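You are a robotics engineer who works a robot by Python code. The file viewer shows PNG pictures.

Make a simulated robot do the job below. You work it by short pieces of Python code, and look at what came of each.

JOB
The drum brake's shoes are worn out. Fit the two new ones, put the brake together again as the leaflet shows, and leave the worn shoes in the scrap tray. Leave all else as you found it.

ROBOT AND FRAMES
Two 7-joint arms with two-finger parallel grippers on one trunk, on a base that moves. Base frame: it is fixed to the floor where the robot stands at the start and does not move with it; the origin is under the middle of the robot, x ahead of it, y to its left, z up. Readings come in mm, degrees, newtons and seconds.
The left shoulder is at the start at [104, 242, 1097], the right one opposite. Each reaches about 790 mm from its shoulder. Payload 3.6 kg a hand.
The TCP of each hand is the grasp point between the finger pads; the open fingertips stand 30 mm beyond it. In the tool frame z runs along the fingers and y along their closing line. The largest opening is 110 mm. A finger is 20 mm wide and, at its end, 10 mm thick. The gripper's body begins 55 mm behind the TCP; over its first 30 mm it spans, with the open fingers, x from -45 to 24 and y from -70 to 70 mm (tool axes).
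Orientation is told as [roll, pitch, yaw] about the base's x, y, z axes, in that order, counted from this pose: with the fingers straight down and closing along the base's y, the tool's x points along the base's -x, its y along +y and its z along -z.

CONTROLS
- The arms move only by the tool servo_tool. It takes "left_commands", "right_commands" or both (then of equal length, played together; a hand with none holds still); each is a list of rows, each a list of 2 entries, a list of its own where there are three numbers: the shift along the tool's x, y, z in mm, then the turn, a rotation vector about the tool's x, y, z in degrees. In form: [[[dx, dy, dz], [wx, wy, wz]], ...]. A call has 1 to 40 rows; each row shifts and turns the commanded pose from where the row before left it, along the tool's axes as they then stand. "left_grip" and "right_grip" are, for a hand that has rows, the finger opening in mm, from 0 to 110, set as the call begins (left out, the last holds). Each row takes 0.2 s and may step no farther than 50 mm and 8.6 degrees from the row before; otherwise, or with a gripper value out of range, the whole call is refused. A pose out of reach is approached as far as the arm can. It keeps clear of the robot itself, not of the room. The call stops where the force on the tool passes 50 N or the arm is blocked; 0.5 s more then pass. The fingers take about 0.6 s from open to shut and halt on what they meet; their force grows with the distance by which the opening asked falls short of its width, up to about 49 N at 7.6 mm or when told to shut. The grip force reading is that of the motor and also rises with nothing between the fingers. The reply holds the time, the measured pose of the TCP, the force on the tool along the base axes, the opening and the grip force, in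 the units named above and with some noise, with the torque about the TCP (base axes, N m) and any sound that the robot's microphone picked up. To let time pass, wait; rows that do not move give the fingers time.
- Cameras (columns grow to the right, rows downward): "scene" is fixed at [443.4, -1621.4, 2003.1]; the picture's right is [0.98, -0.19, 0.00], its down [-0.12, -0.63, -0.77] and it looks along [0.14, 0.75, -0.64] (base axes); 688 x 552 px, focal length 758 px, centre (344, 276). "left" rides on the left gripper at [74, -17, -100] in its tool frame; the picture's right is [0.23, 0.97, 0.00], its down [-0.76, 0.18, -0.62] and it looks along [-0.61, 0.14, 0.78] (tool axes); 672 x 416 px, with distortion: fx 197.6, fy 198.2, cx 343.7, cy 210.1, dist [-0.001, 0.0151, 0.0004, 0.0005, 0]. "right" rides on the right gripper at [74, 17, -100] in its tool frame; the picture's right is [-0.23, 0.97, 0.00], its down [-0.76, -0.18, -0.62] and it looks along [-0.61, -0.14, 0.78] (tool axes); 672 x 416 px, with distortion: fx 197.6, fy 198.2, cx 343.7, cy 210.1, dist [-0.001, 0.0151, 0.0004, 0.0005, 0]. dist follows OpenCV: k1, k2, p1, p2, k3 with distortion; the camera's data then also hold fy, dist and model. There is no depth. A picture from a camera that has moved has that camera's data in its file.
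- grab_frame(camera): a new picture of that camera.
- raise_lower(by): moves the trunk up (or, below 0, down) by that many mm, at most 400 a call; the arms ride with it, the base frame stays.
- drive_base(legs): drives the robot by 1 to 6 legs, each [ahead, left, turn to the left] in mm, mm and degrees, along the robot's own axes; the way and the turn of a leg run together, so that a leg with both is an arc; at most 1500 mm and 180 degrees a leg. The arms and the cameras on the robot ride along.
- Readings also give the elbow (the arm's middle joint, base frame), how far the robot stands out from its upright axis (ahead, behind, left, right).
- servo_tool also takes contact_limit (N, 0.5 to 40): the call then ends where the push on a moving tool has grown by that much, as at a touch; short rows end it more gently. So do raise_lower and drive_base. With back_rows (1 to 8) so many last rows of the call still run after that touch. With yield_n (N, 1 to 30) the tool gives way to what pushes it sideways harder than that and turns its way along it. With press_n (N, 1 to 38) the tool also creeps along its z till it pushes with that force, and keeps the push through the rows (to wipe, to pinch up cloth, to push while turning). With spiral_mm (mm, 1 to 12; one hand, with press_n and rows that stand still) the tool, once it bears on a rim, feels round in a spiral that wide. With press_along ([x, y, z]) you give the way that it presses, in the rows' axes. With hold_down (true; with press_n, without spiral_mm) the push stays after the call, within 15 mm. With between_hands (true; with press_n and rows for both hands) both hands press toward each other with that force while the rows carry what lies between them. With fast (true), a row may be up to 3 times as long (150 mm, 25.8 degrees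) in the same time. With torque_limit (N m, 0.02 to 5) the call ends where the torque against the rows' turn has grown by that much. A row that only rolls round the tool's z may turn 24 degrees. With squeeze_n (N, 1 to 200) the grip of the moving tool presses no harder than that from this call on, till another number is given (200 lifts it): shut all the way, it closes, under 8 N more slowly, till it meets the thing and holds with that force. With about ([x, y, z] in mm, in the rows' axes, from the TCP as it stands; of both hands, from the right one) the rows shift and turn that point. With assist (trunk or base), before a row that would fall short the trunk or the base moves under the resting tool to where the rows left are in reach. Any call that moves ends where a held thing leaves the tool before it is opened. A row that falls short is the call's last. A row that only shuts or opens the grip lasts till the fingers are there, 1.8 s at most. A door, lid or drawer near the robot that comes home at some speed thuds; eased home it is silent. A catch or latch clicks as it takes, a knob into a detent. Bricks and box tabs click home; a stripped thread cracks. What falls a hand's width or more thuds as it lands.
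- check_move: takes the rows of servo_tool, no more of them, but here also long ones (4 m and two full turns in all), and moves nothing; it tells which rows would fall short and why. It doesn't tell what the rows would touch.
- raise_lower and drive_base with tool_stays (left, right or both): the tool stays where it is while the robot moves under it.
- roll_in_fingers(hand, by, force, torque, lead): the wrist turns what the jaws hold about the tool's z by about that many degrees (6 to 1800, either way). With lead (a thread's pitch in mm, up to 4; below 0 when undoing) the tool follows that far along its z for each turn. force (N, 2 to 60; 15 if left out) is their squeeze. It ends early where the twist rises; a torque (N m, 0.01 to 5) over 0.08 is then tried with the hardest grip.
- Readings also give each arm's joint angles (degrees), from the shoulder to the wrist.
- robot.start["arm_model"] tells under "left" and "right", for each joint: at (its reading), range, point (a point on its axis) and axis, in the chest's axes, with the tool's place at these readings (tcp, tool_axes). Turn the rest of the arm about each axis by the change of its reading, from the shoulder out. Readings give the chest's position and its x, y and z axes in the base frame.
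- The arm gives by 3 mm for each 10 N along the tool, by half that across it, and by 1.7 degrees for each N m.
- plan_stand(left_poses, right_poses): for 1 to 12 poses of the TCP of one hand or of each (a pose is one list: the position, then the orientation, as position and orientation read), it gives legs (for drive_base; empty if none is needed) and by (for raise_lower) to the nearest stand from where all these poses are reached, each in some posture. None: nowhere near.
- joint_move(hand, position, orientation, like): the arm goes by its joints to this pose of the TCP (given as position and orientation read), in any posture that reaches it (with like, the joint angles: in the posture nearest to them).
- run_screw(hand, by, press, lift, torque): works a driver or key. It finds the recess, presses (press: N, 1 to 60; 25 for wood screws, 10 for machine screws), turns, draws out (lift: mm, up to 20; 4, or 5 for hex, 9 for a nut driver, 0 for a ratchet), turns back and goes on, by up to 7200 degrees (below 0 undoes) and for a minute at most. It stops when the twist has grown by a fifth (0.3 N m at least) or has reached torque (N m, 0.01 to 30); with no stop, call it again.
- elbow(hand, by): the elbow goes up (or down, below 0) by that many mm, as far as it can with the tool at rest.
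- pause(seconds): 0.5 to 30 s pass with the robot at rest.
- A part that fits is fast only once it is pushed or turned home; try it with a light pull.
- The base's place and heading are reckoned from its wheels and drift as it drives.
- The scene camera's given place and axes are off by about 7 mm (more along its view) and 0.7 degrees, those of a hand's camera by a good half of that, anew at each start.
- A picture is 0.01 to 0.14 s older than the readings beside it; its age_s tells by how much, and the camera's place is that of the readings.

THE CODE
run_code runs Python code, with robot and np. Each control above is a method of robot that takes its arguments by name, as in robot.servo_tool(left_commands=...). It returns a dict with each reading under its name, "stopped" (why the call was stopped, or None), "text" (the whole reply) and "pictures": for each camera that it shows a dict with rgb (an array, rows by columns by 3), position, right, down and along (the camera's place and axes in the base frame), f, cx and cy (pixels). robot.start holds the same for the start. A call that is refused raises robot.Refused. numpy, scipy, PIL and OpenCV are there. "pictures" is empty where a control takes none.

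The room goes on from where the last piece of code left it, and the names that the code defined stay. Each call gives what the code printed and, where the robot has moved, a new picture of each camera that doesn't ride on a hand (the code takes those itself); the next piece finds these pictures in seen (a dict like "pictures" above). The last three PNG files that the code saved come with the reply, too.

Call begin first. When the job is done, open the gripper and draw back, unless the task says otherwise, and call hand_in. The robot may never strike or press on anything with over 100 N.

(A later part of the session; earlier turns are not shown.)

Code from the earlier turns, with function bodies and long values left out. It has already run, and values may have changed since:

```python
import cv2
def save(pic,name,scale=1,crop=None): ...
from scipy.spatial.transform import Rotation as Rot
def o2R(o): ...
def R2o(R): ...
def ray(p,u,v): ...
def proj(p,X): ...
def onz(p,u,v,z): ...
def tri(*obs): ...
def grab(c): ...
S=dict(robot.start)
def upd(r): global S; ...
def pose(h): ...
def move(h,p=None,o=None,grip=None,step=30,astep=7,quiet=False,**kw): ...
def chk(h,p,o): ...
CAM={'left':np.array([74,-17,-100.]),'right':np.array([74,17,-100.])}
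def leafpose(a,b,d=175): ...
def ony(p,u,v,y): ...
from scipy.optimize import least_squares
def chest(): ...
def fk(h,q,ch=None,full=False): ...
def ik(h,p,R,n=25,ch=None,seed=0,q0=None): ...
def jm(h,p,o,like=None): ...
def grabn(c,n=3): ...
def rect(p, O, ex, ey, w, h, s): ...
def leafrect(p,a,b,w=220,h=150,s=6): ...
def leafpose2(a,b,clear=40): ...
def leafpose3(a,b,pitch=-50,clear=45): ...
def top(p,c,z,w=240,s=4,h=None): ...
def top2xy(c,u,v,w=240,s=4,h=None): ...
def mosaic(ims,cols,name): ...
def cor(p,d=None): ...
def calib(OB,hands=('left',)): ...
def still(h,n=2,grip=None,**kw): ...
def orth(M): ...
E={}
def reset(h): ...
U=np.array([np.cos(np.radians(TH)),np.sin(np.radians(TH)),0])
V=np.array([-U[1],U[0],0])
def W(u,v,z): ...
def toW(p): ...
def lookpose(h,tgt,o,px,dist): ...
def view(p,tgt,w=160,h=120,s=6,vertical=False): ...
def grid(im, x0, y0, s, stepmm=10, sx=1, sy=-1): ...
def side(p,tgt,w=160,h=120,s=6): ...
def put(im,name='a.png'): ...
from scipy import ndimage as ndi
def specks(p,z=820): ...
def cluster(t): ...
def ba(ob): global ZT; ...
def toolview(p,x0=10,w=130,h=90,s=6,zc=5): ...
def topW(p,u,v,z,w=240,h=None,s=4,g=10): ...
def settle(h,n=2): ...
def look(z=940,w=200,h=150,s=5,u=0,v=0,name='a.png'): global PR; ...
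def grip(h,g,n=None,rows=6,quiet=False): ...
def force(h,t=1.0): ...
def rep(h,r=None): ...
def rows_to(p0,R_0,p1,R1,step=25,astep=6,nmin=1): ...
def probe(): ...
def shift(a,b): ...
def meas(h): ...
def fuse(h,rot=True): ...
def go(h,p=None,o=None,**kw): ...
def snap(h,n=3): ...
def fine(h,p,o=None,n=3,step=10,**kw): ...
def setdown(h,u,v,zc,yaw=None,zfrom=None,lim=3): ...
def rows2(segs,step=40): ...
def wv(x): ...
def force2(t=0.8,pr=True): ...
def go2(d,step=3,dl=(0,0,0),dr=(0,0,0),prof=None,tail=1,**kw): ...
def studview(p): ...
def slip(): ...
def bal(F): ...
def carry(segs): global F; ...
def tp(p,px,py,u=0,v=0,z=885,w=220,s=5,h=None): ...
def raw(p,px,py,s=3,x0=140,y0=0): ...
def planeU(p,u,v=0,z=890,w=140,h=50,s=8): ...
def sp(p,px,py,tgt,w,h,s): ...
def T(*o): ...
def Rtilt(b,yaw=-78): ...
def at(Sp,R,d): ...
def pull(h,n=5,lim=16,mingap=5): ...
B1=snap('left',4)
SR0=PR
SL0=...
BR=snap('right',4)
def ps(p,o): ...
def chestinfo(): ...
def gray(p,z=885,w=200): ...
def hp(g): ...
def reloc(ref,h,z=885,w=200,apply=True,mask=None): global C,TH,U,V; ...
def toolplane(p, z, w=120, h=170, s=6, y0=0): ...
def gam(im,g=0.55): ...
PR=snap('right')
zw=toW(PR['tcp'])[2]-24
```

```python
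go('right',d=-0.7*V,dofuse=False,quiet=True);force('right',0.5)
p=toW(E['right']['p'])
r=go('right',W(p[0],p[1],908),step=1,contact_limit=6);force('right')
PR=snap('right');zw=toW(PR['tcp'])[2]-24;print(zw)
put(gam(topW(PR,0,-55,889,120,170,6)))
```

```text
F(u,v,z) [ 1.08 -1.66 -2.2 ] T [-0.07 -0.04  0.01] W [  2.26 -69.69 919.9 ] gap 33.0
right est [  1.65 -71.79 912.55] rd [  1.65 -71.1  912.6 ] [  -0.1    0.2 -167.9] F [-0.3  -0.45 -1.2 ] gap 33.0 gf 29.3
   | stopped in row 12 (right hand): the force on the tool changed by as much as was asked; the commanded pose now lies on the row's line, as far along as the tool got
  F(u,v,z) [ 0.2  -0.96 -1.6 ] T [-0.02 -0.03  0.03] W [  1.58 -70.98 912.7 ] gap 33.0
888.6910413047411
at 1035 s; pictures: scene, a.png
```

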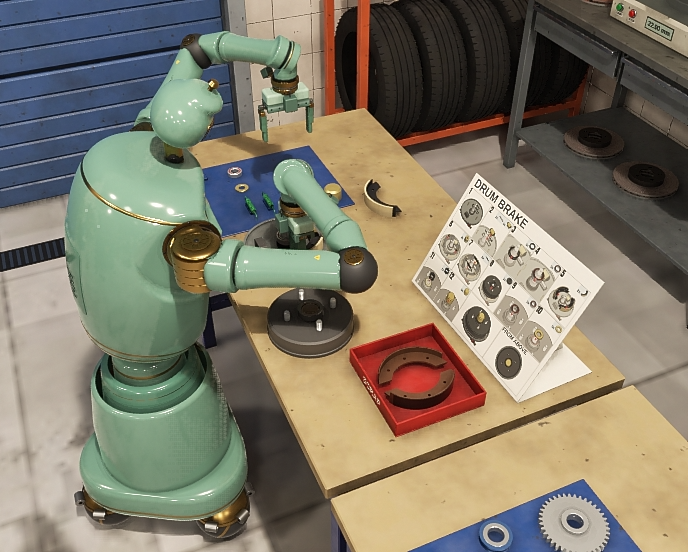

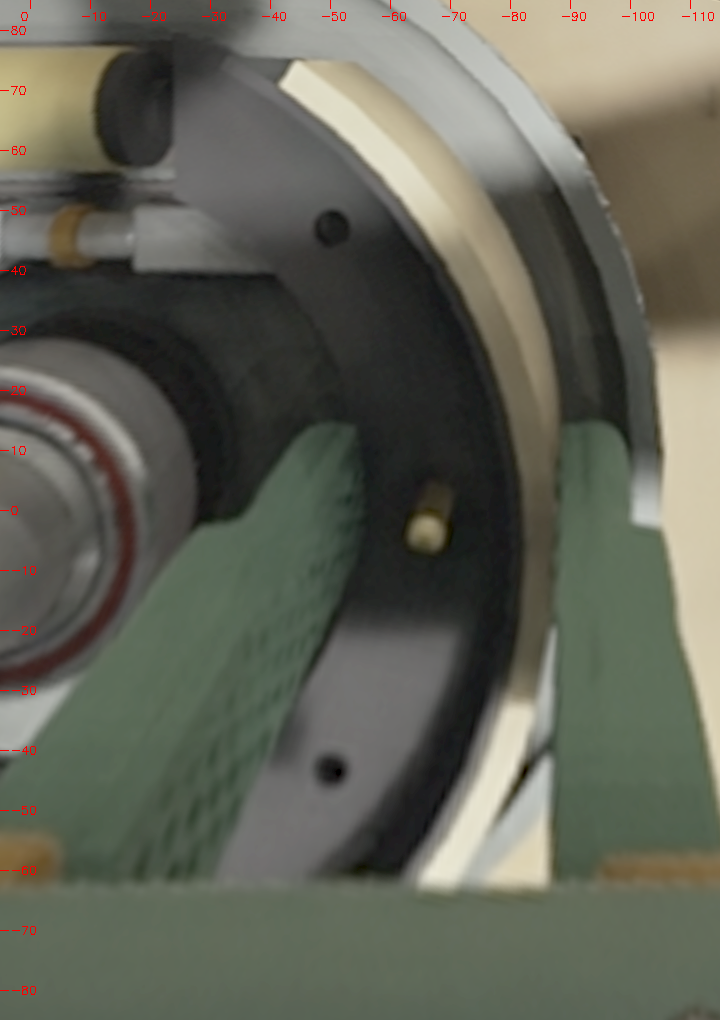

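```python
go('right',d=[0,0,-2.2],step=0.7,dofuse=False,quiet=True,contact_limit=10);force('right',0.5)
go('right',d=[0,0,1.6],step=0.8,dofuse=False,quiet=True);force('right',0.5)
grip('right',45,rows=3)
go('right',d=[0,0,45],step=6,quiet=True)
PR=snap('right');put(gam(topW(PR,0,-55,889,120,170,6)))
go('right',W(10,-110,1000),step=12,quiet=True)
go('right',W(40,-260,1010),102,step=20,quiet=True)
go('left',W(200,170,990),-78,step=20,quiet=True,grip=60)
fine('left',W(291,133,915),-78,n=2);print(S['left_joint angles'],toW(S['left_elbow']))
PL=snap('left');put(gam(topW(PL,300,133,840.4,190,130,6),0.8),'b.png')
```

```text
right est [  1.65 -71.79 912.69] rd [  1.57 -71.49 912.6 ] [  -0.1    0.2 -168. ] F [ 0.45  0.21 -1.  ] gap 33.0 gf 28.9
   | stopped in row 5 (right hand): the force on the tool changed by as much as was asked; the commanded pose now lies on the row's line, as far along as the tool got
  F(u,v,z) [ 0.22  0.06 -2.4 ] T [-0.01 -0.07 -0.01] W [  1.57 -71.49 912.6 ] gap 33.0
  F(u,v,z) [-0.19  0.55 -1.8 ] T [-0.02  0.01 -0.04] W [  1.97 -70.55 913.  ] gap 33.0
right est [  1.65 -71.79 914.29] rd [  1.89 -70.94 913.2 ] [   0.     0.1 -168. ] F [ 0.04 -0.31 -0.1 ] gap 45.1 gf 0.0
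fine: actual [291.18 132.29 914.8 ] [  0.12  -0.17 -78.04]
[115.5, 9.5, -93.2, 52.1, 135.1, -114.1, -9.6] [  61.57  306.5  1083.2 ]
at 1054 s; pictures: scene, a.png, b.png
```

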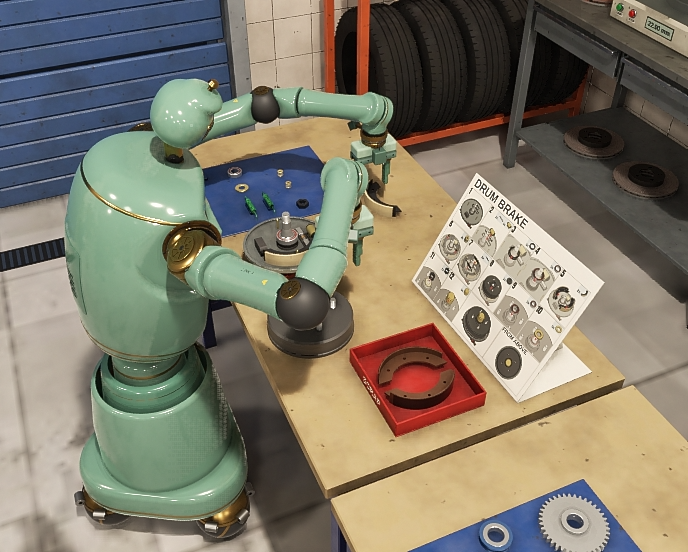

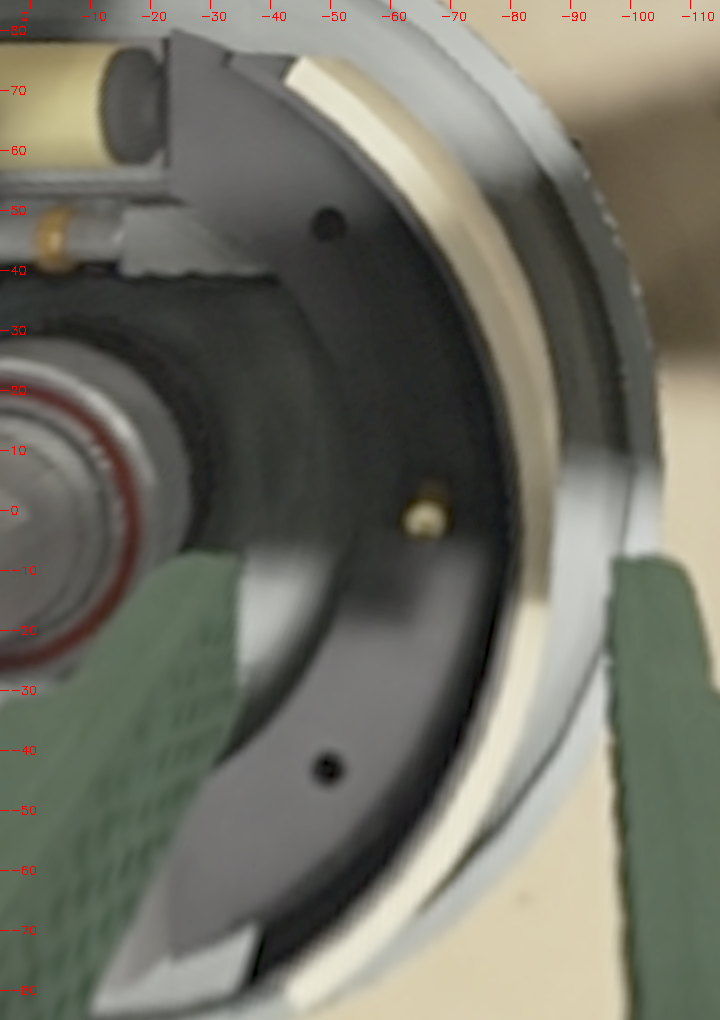

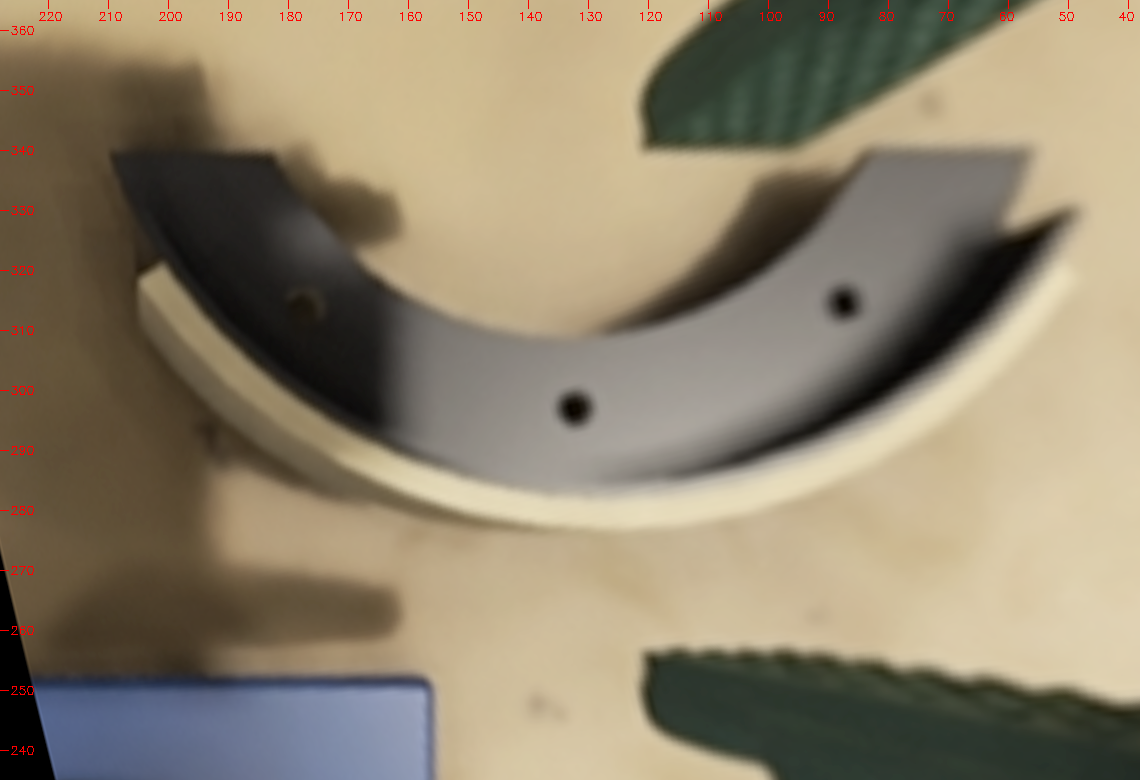

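```python
go('left',W(293.2,132.3,890),-77.7,grip=48,step=5,quiet=True)
r=go('left',W(293.2,132.3,864.4),step=2,contact_limit=3.5)
grip('left',0,35);force('left')
go('left',d=[0,0,12],step=2,contact_limit=8)
go('left',W(280,132,965),step=10,quiet=True)
PL=snap('left');H1=PL
put(gam(toolplane(PL,24,90,170,6,15),0.7))
go('left',W(150,140,970),-125,step=12,astep=5,quiet=True)
go('left',W(60,130,970),-167.7,step=12,astep=5,quiet=True)
fine('left',W(0.8,112,948),-167.7,n=2,step=8);print(S['left_joint angles'])
PL=snap('left',4)
mosaic([gam(topW(PL,1,68,898.5,40,40,14)),gam(topW(BR,1,68,898.5,40,40,14)),gam(topW(SL0,1,68,898.5,40,40,14)),gam(topW(B1,1,68,898.5,40,40,14))],2,'b.png')
```

```text
left est [293.22 132.3  864.28] rd [293.35 131.99 863.  ] [  0.   -0.1 -77.6] F [-0.35  0.28 -0.4 ] gap 47.7 gf 0.1
left est [293.22 132.3  864.28] rd [294.48 132.47 862.9 ] [ -0.1  -0.1 -77.6] F [-0.76  0.26  0.1 ] gap 33.4 gf 29.5
  F(u,v,z) [-0.64  0.34  0.2 ] T [-0.03 -0.03  0.  ] W [294.48 132.47 862.9 ] gap 33.4
left est [293.36 132.27 875.89] rd [294.46 131.45 873.8 ] [ -0.1  -0.1 -77.6] F [-0.65 -0.17 -2.  ] gap 33.4 gf 28.9
fine: actual [  1.   112.06 948.97] [  -0.14   -0.12 -167.91]
[116.7, 26.0, -78.3, 127.2, 147.5, -120.3, -35.5]
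at 1075 s; pictures: scene, a.png, b.png
```

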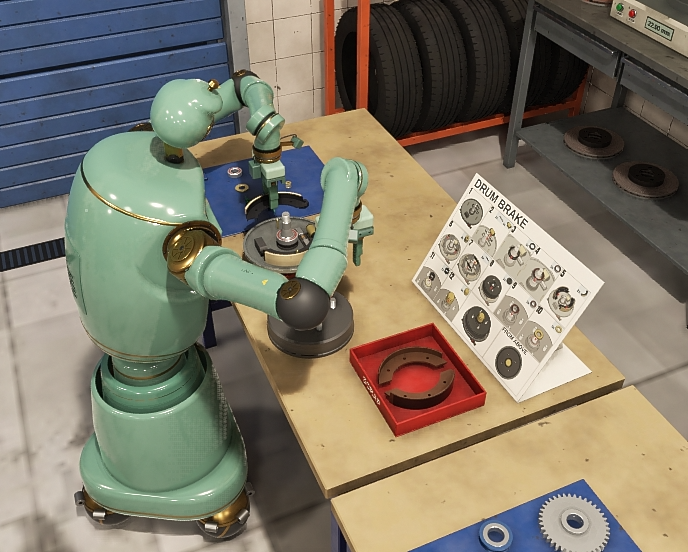

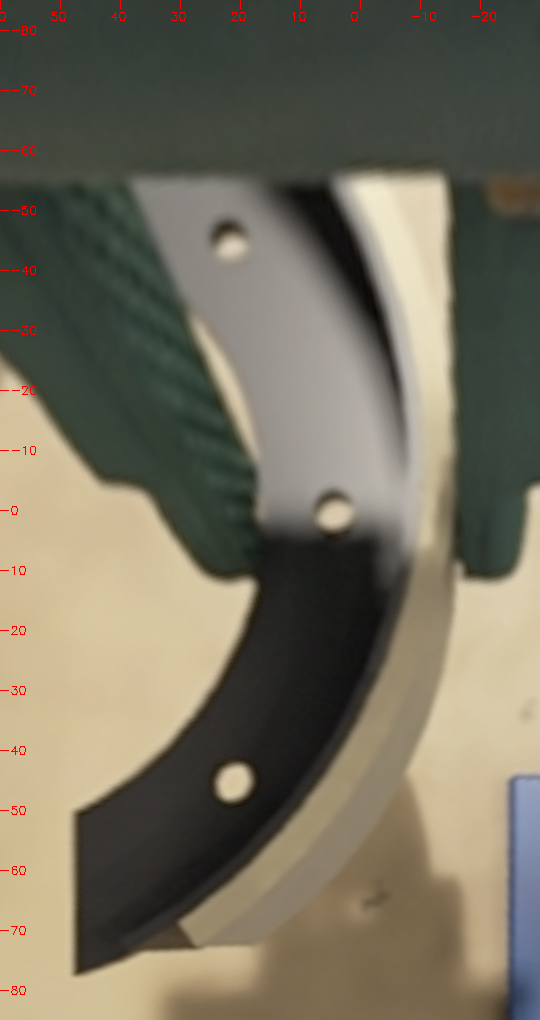

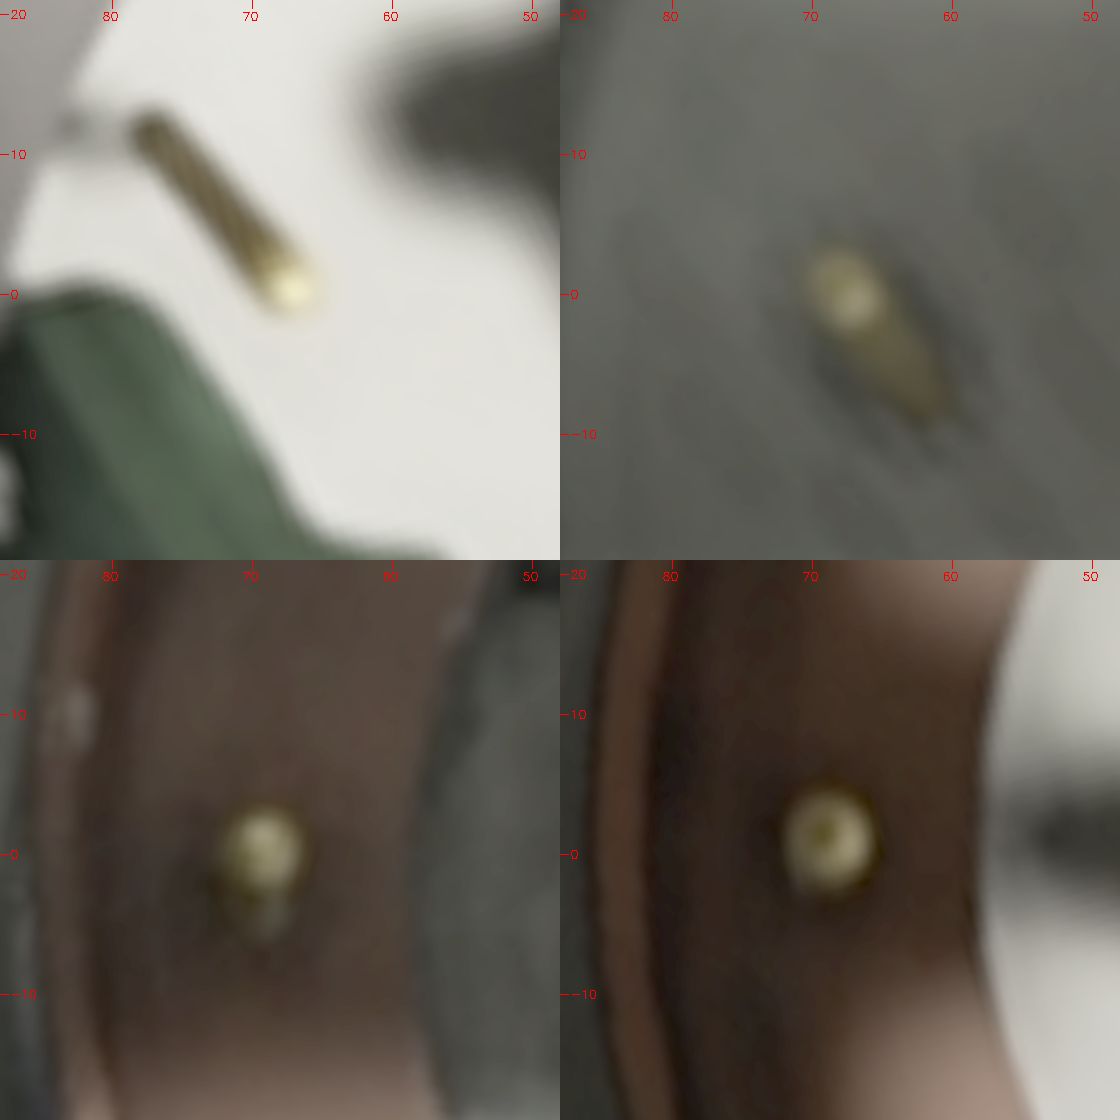

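```python
go('left',W(0.6,72.5,948),-168.1,step=6,quiet=True)
fine('left',W(0.6,72.5,934),-168.1,n=3,step=4)
r=go('left',W(0.6,72.5,908),step=1,contact_limit=5);force('left')
PL=snap('left');zw=toW(PL['tcp'])[2]-24;print(zw)
put(gam(topW(PL,0,55,zw,120,170,6)))
```

```text
fine: actual [ -0.16  72.13 934.09] [  -0.14   -0.11 -167.92]
left est [  0.58  72.49 912.71] rd [  1.29  71.49 912.9 ] [   0.1   -0.2 -167.9] F [-0.5   0.52 -2.1 ] gap 33.4 gf 28.8
   | stopped in row 24 (left hand): the force on the tool changed by as much as was asked; the commanded pose now lies on the row's line, as far along as the tool got
  F(u,v,z) [ 0.04  0.2  -1.4 ] T [ 0.01 -0.05 -0.01] W [  1.29  71.49 912.9 ] gap 33.4
888.7139993049668
at 1089 s; pictures: scene, a.png
```

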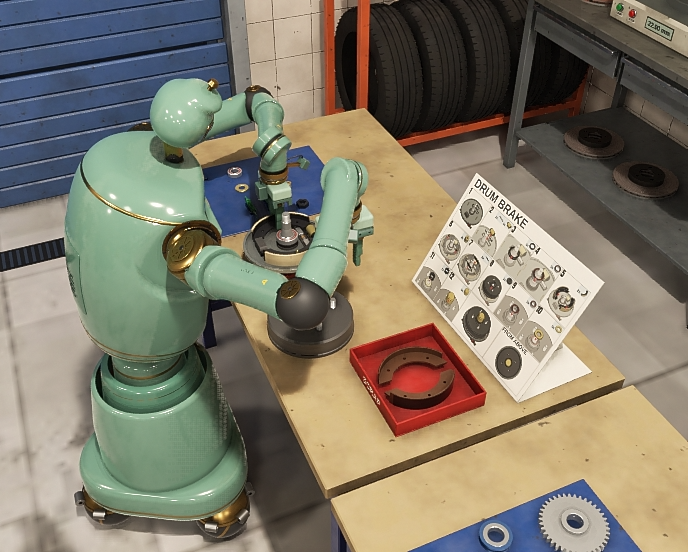

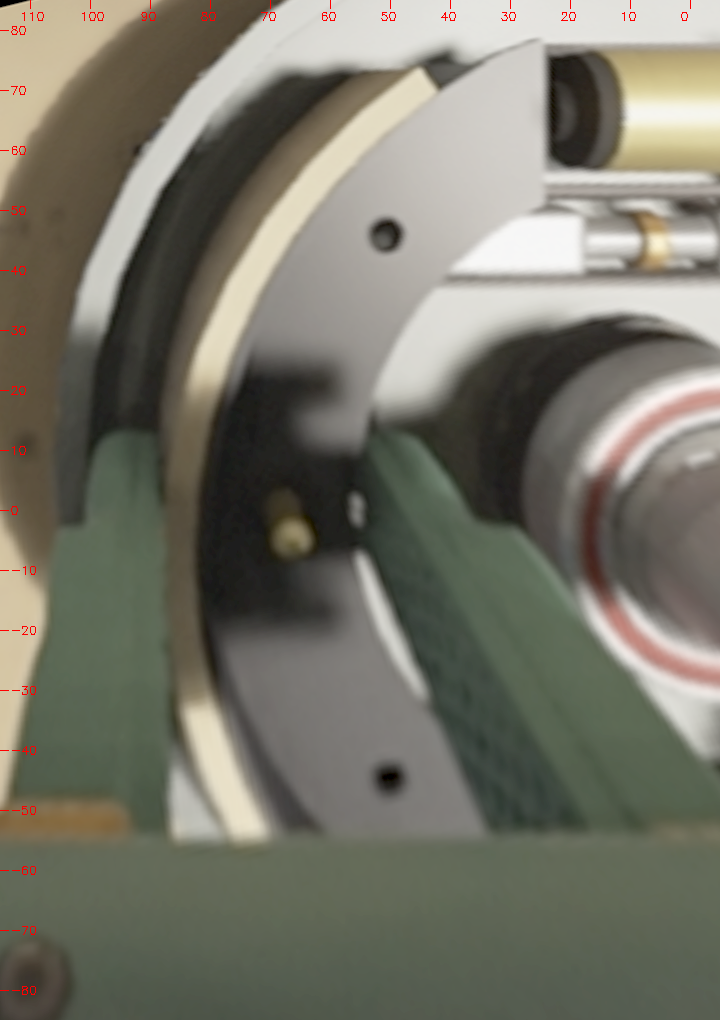

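```python
grip('left',45,rows=3)
go('left',d=[0,0,45],step=6,quiet=True)
go('left',W(10,110,1000),step=12,quiet=True)
go('left',W(40,200,1010),-78,step=20,quiet=True,grip=110)
r=upd(robot.drive_base(legs=[[-45,0,0]]));print(r['stopped'],r['robot x, y, heading'])
r=upd(robot.raise_lower(by=50));chestinfo()
for h in E:reset(h)
go('left',W(0,60,1020),-78,step=20,quiet=True)
fine('left',W(0,0,1005),-78,n=3,step=10)
GB1=gray(B1,885,200)
mask=np.zeros(GB1.shape,np.uint8);mask[20:580,225:375]=255
B2=reloc(GB1,'left',apply=False,mask=mask)
put(topW(B2,0,0,889,220,220,5))
```

```text
left est [  0.58  72.49 912.71] rd [  0.87  71.89 914.  ] [   0.1    0.  -168.2] F [ 0.09  0.9  -0.1 ] gap 45.3 gf 0.1
None [164.5, -205.2, 11.6]
chest [-334.96   45.03 1097.2 ] bow 13.957376150123327 [-210.0, 553.0] shoulder [-315.39  286.77 1092.54] [-316.88 -196.83 1092.5 ]
fine: actual [  -0.57    0.45 1005.52] [  0.17  -0.34 -77.96]
reloc cc 0.965 du,dv -0.76 -0.53 dth -0.12
at 1107 s; pictures: scene, a.png
```

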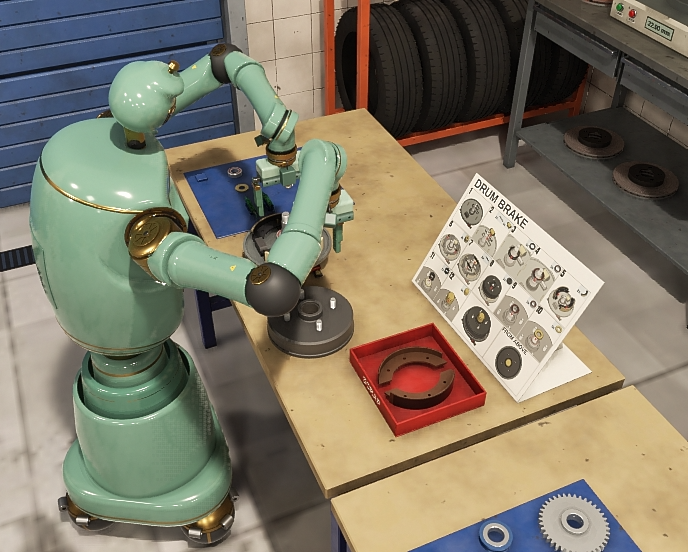

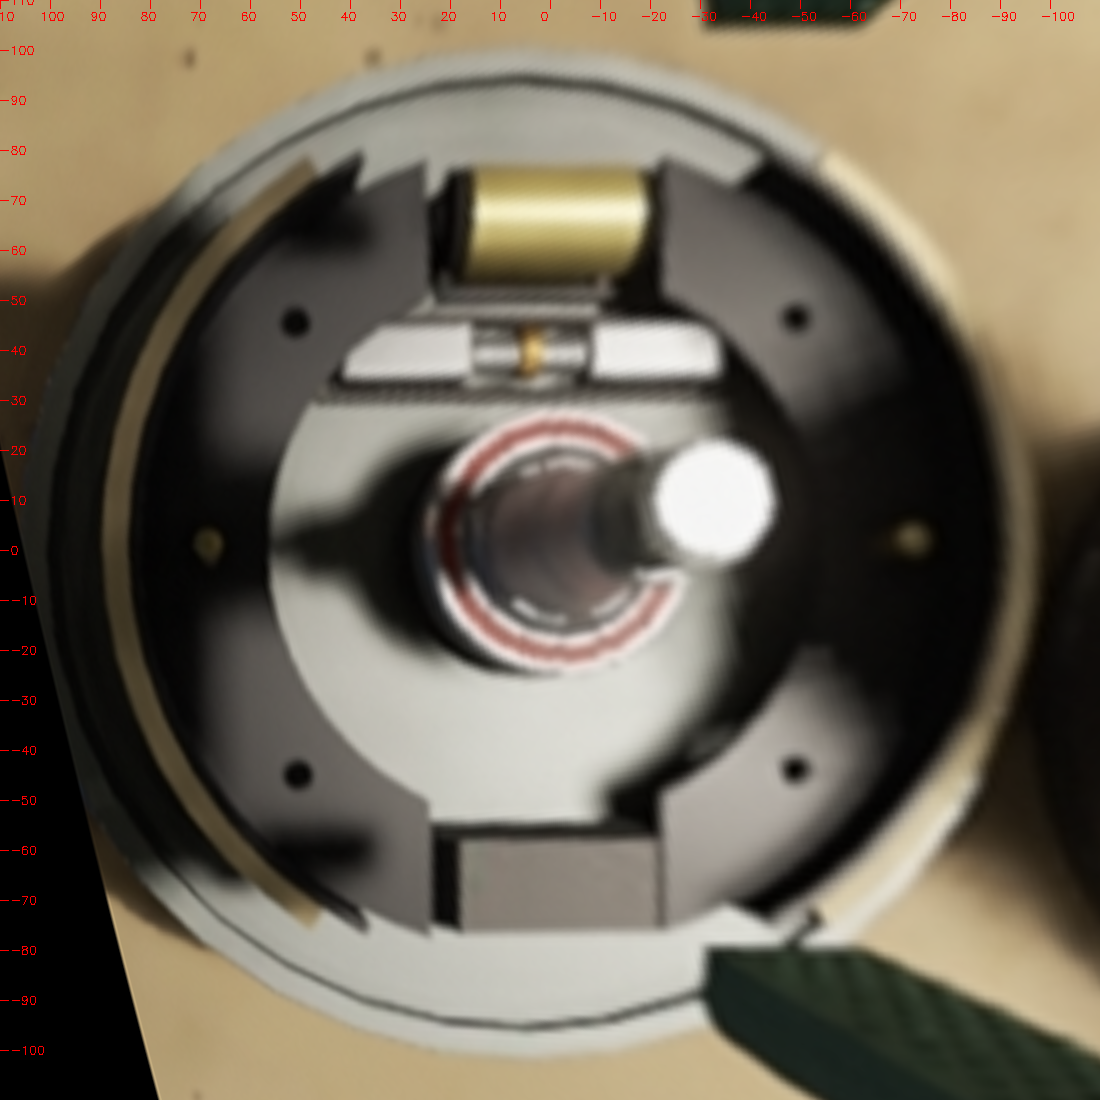

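```python
def circfit(p,u,v,z,r,search=3.0,pol=None,angs=None,show=None,it=2):
    # fits a horizontal circle of about radius r at height z by its edge; returns (u,v,r)
    g=np.asarray(p['rgb'],np.float32).mean(2);c=np.array([u,v],float)
    A=np.radians(np.arange(0,360,6) if angs is None else np.array(angs))
    for k in range(it):
        rs=np.arange(r-search,r+search+.01,0.1);pts=[]
        for a in A:
            X=np.array([W(c[0]+q*np.cos(a),c[1]+q*np.sin(a),z) for q in rs]);uv=proj(p,X)
            val=ndi.map_coordinates(g,[uv[:,1],uv[:,0]],order=3,mode='nearest',prefilter=False)
            d=np.gradient(ndi.gaussian_filter1d(val,2));d=np.abs(d) if pol is None else d*pol
            j=np.argmax(d)
            if 2<j<len(rs)-3 and d[j]>0.4: pts.append(c+rs[j]*np.array([np.cos(a),np.sin(a)]))
        pts=np.array(pts)
        s=least_squares(lambda x:np.linalg.norm(pts-x[:2],axis=1)-x[2],[*c,r],loss='cauchy',f_scale=0.2)
        c,r=s.x[:2],s.x[2];search=min(search,1.5)
    print('circle',s.x,'n',len(pts),'med',round(np.median(np.abs(s.fun)),2))
    return s.x
def mark(im,u0,v0,w,s,cs,h=None):
    h=h or w;im=im.copy()
    for (u,v,r) in cs:
        cv2.circle(im,(int(round((v0+w/2-v)*s*16)),int(round((u0+h/2-u)*s*16))),int(r*s*16),(0,255,255),1,cv2.LINE_AA,4)
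    return im
go('left',W(60,200,1000),step=20,quiet=True,grip=26)
go('left',W(111,299.5,930),step=20,quiet=True)
fine('left',W(111,299.5,880),-78,n=2)
PL=snap('left');c=circfit(PL,111.5,302.5,837.7,8.1,pol=-1)
put(mark(topW(PL,110,300,837.7,50,50,12),110,300,50,12,[c]))
```

```text
fine: actual [110.95 299.31 880.7 ] [  0.31   0.13 -78.04]
Traceback (most recent call last):
  File "code104", line 27, in <module>
    PL=snap('left');c=circfit(PL,111.5,302.5,837.7,8.1,pol=-1)
                      ~~~~~~~^^^^^^^^^^^^^^^^^^^^^^^^^^^^^^^^^
  File "code104", line 15, in circfit
    s=least_squares(lambda x:np.linalg.norm(pts-x[:2],axis=1)-x[2],[*c,r],loss='cauchy',f_scale=0.2)
  File "code104", line 15, in <lambda>
    s=least_squares(lambda x:np.linalg.norm(pts-x[:2],axis=1)-x[2],[*c,r],loss='cauchy',f_scale=0.2)
                                            ~~~^~~~~~
ValueError: operands could not be broadcast together with shapes (0,) (2,)
at 1115 s; pictures: scene
```

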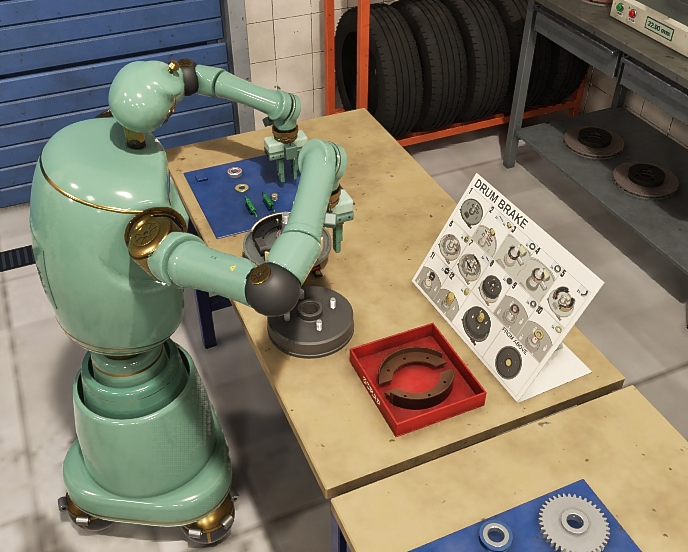

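```python
put(topW(PL,110,300,837.7,80,80,10))
g=np.asarray(PL['rgb'],np.float32).mean(2)
uv=proj(PL,np.array([W(111.5+q,302.5,837.7) for q in np.arange(4,12,1.)]));print(uv,ndi.map_coordinates(g,[uv[:,1],uv[:,0]],order=3,mode='nearest',prefilter=False))
```

```text
[[351.45 163.63]
 [352.63 163.9 ]
 [353.82 164.16]
 [355.   164.42]
 [356.18 164.68]
 [357.35 164.94]
 [358.53 165.2 ]
 [359.7  165.46]] [158.64 157.12 155.48 153.   150.74 149.16 147.13 145.33]
at 1115 s; pictures: a.png
```

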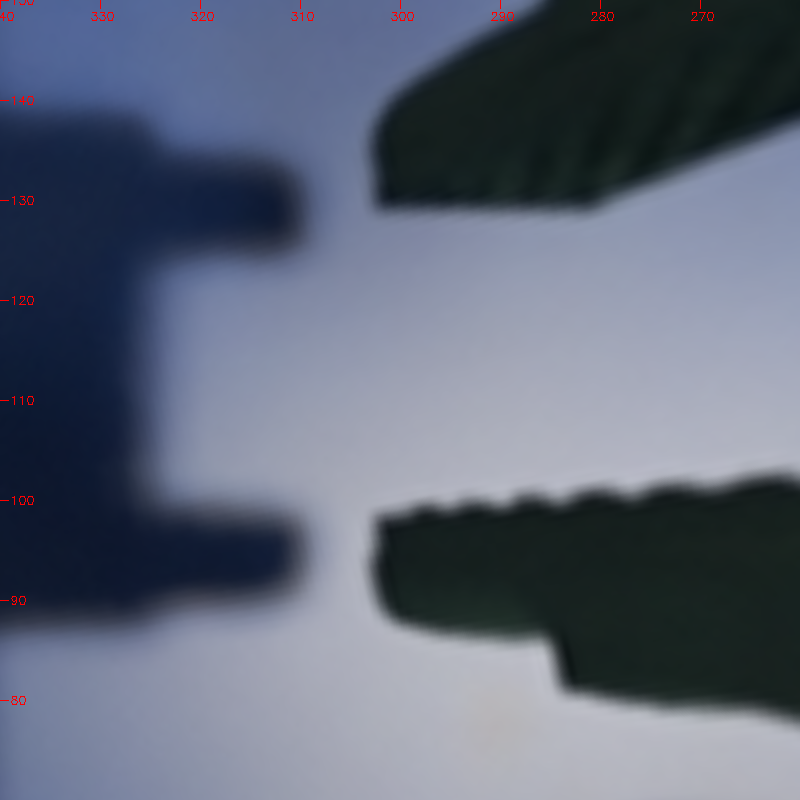

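```python
save(PL,'c.png',2)
go('left',d=[0,0,60],step=10,quiet=True)
go('left',W(80,260,1020),step=15,quiet=True,grip=110)
PL=snap('left');put(topW(PL,60,300,832,380,400,2.8,20))
save(grabn('scene',3),'b.png',6,(180,130,380,280))
```

```text
at 1119 s; pictures: scene, c.png, a.png, b.png
```

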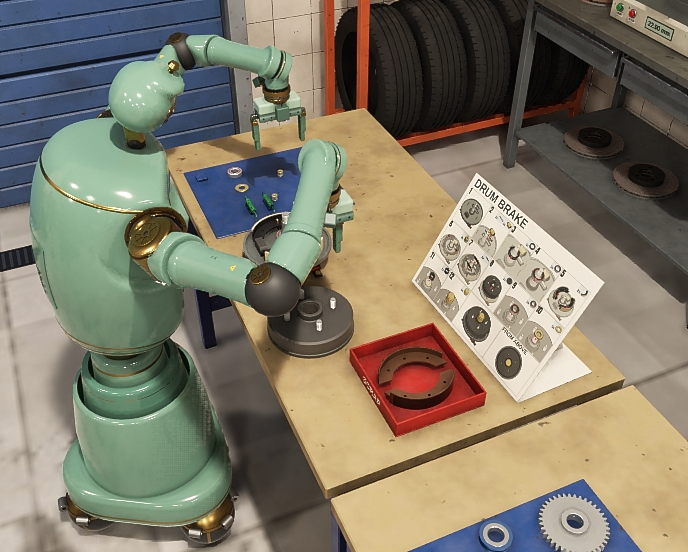

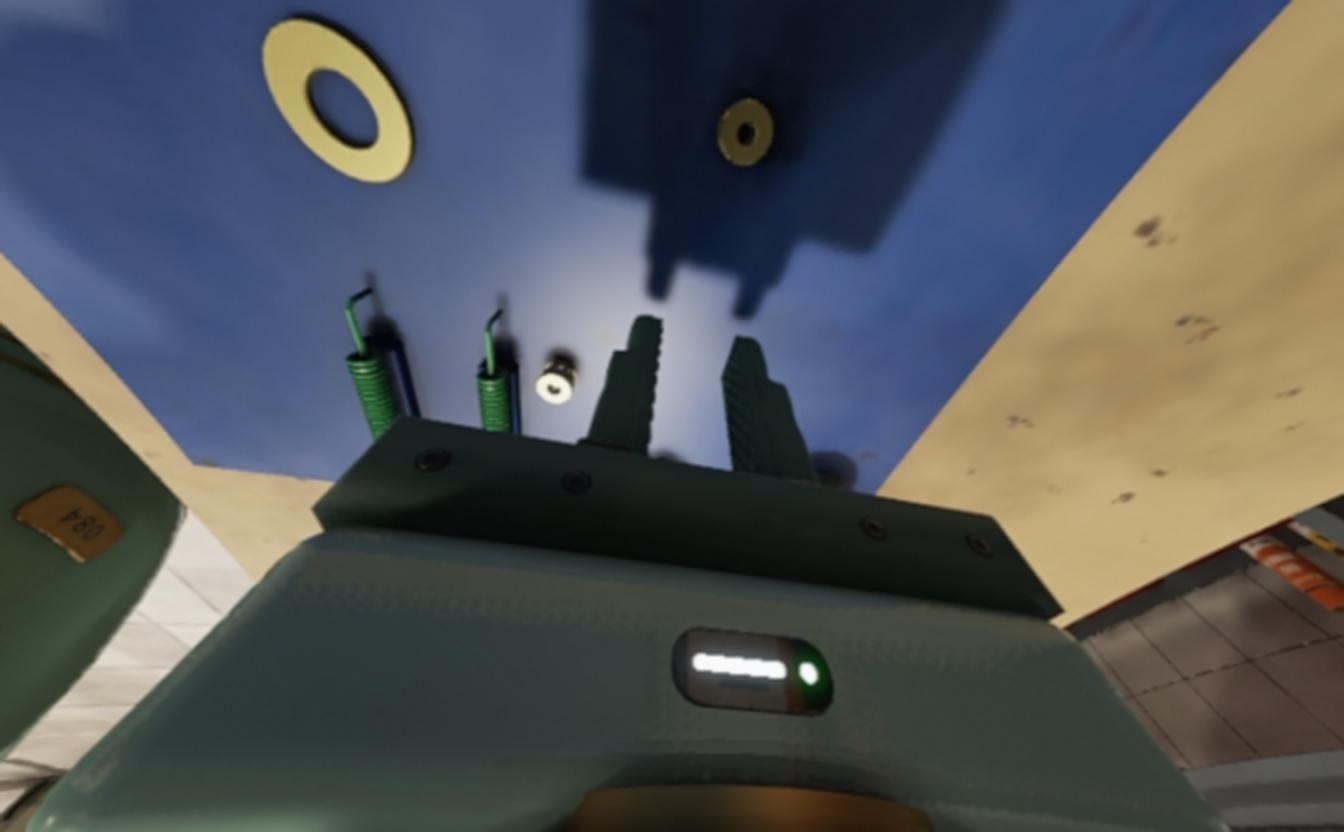

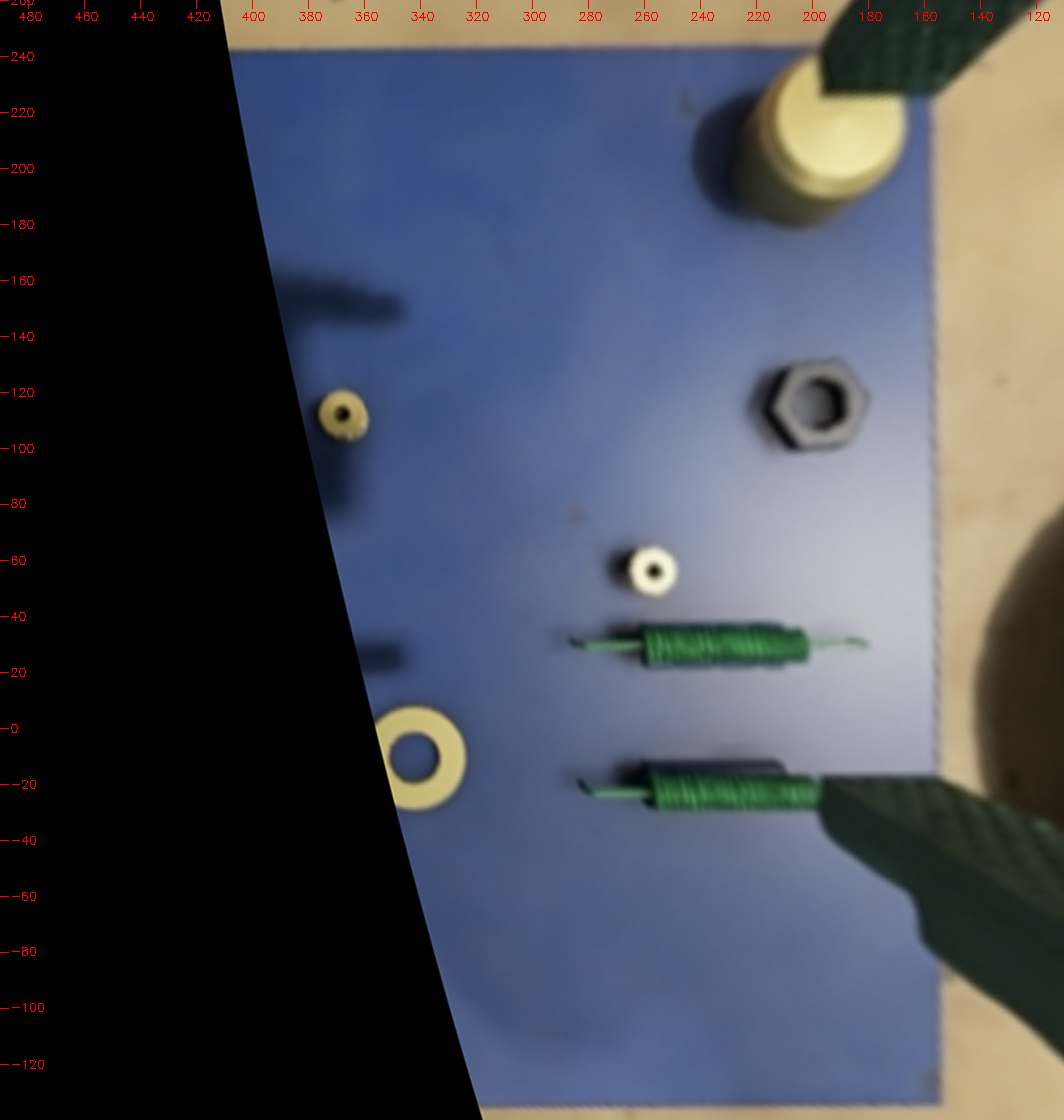

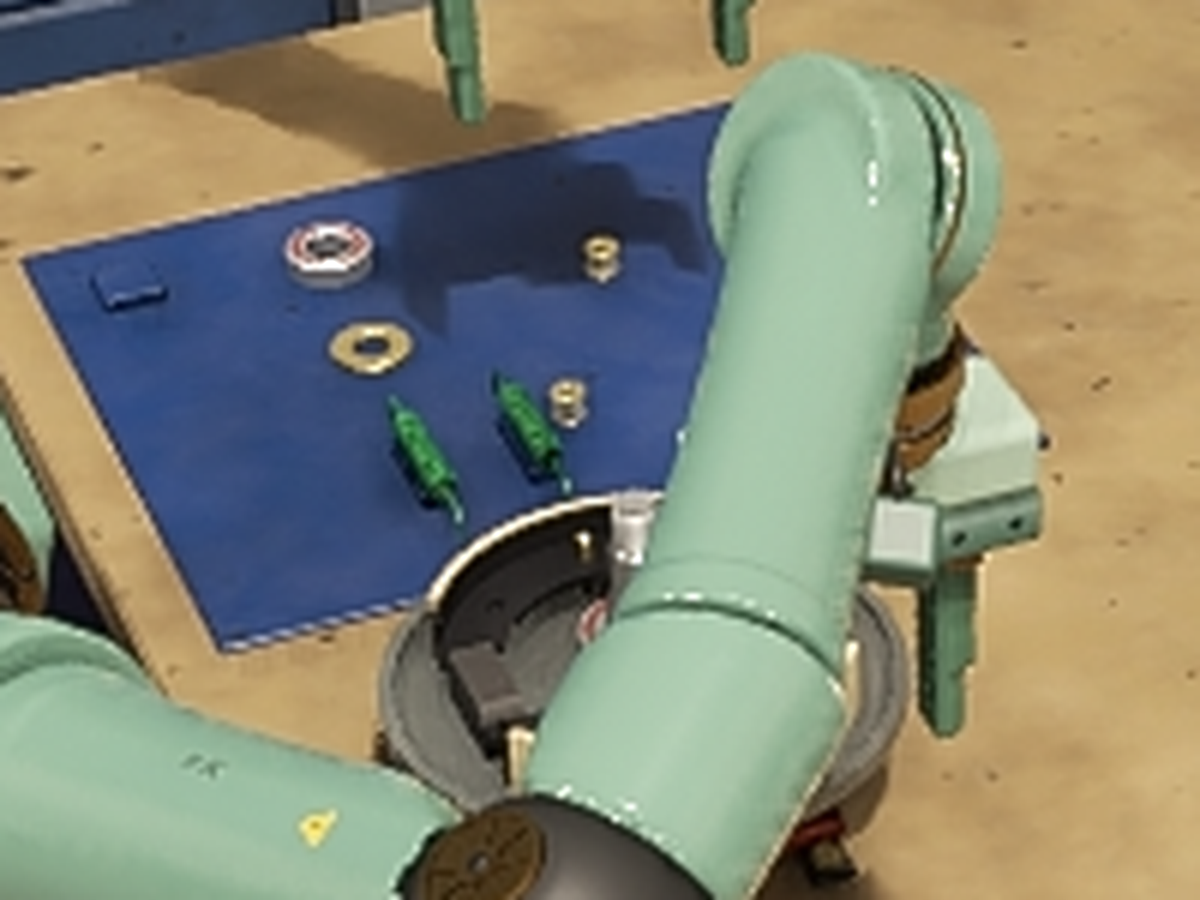

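```python
go('left',W(100,300,960),-140,step=20,quiet=True,grip=110)
Rv=Rot.from_rotvec(V*np.radians(40)).as_matrix()@o2R([0,0,-168])
print(Rv[:,2]@U,Rv[:,0]@U)
CV=[]
for (u,v) in ((57,258),(110,367)):
    p,R=lookpose('left',W(u,v,831),Rv,(344,60),150);print(toW(p),toW(p+R[:,2]*30),toW(p+R@CAM['left']))
```

```text
-0.6427876096865393 0.766044443118978
[ 35.18 242.03 914.51] [ 15.9  242.03 891.53] [156.15 259.03 943.55]
[ 88.18 351.03 914.51] [ 68.9  351.03 891.53] [209.15 368.03 943.55]
at 1121 s; pictures: scene
```

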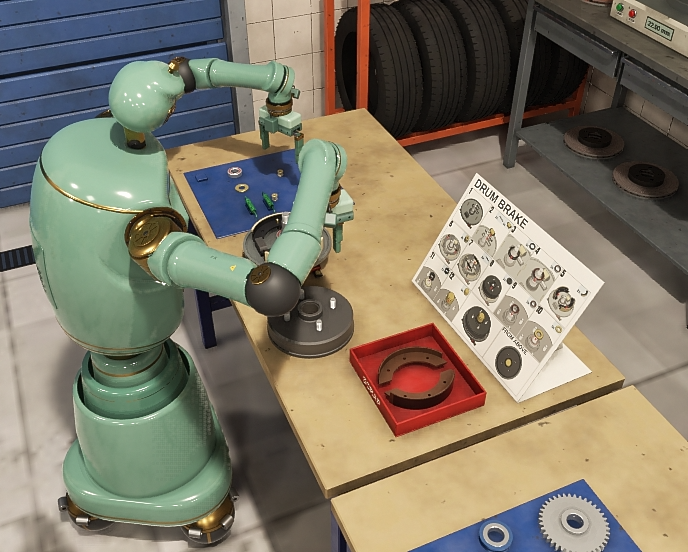

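```python
go('left',W(80,270,950),-60,step=20,quiet=True,grip=26)
go('left',W(60,258,930),12,step=20,quiet=True)
fine('left',W(60,258,885),12,n=2,step=6)
PL=snap('left');put(topW(PL,57,258,837.7,80,80,10))
c=circfit(PL,57,258,837.7,8.1)
put(mark(topW(PL,57,258,837.7,80,80,10),57,258,80,10,[c]))
```

```text
fine: actual [ 58.88 257.53 885.  ] [ 0.09 -0.15 11.93]
circle [ 56.56 259.2    8.88] n 60 med 0.4
at 1132 s; pictures: scene, a.png
```

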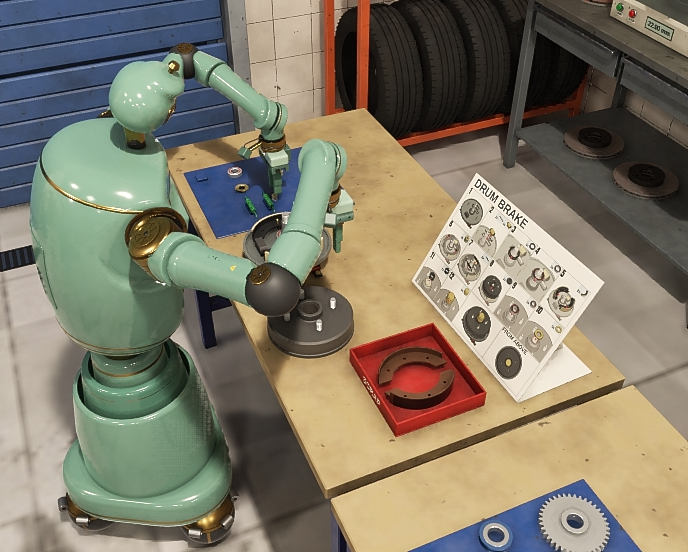

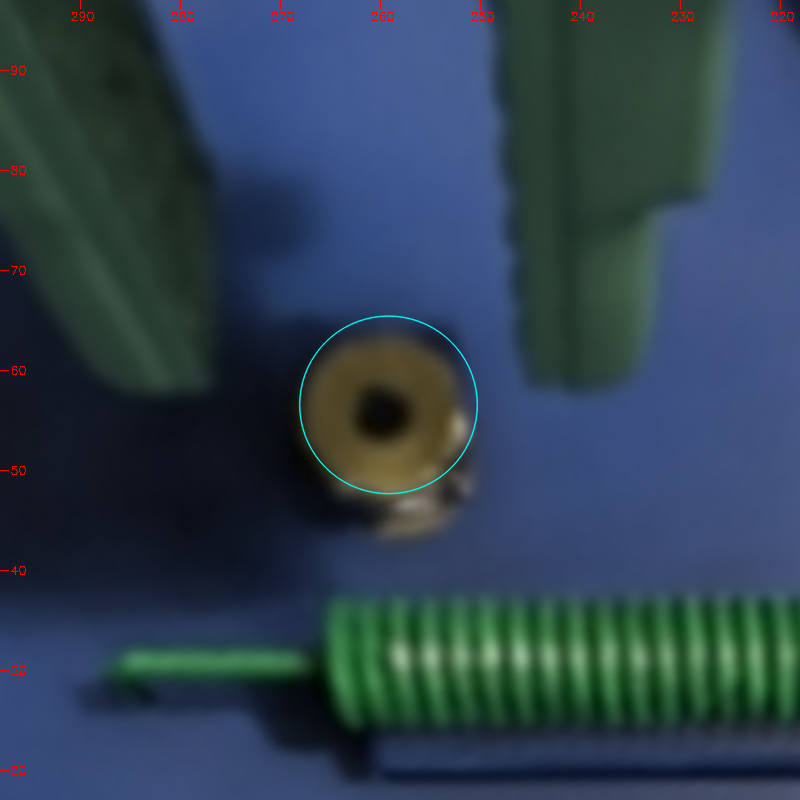

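```python
fine('left',W(58.7,259.8,875),12,n=1,step=4)
r=go('left',W(58.7,259.8,857.3),step=1.5,contact_limit=3.5)
grip('left',0,35);force('left',0.5)
go('left',d=[0,0,30],step=5,quiet=True)
go('left',W(40,200,970),-30,step=15,quiet=True)
go('left',W(0.8,110,960),-78,step=15,quiet=True)
OR3=o2R([20,0,18]);OP3=W(-80,-195,1015)-OR3@CAM['right'];print(toW(OP3),toW(OP3+OR3@[0,0,30]),toW(OP3+OR3@[0,70,-55]))
go('right',W(10,-200,1000),60,step=20,quiet=True,grip=0)
go('right',OP3+[0,0,60],OR3,step=15,quiet=True);fine('right',OP3,OR3,n=2,step=8)
fine('left',W(0.8,65.5,950),-78,n=2,step=8)
look(908,60,70,12,v=68)
PL=snap('left');put(gam(topW(PL,0,65,toW(PL['tcp'])[2]-19.6,50,50,12)),'b.png')
```

```text
fine: actual [ 58.64 259.67 874.13] [ 0.08 -0.13 11.9 ]
left est [ 58.66 259.86 857.26] rd [ 59.   261.24 856.2 ] [ 0.1 -0.2 11.9] F [-0.7   0.56 -0.4 ] gap 25.8 gf 0.1
left est [ 58.66 259.86 857.26] rd [ 59.36 261.47 856.5 ] [ 0.1 -0.1 11.9] F [-0.44  0.81  0.3 ] gap 14.9 gf 30.0
  F(u,v,z) [ 0.78 -0.17  0.1 ] T [-0.02  0.01 -0.01] W [ 59.36 261.47 856.5 ] gap 14.9
[  -8.31 -169.14  915.22] [  -9.38 -158.93  887.03] [ -13.22 -122.43  990.84]
fine: actual [  -8.7  -169.43  915.15] [19.81  0.07 18.18]
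fine: actual [  0.37  64.98 950.1 ] [  0.05   0.12 -78.05]
at 1157 s; pictures: scene, a.png, b.png
```

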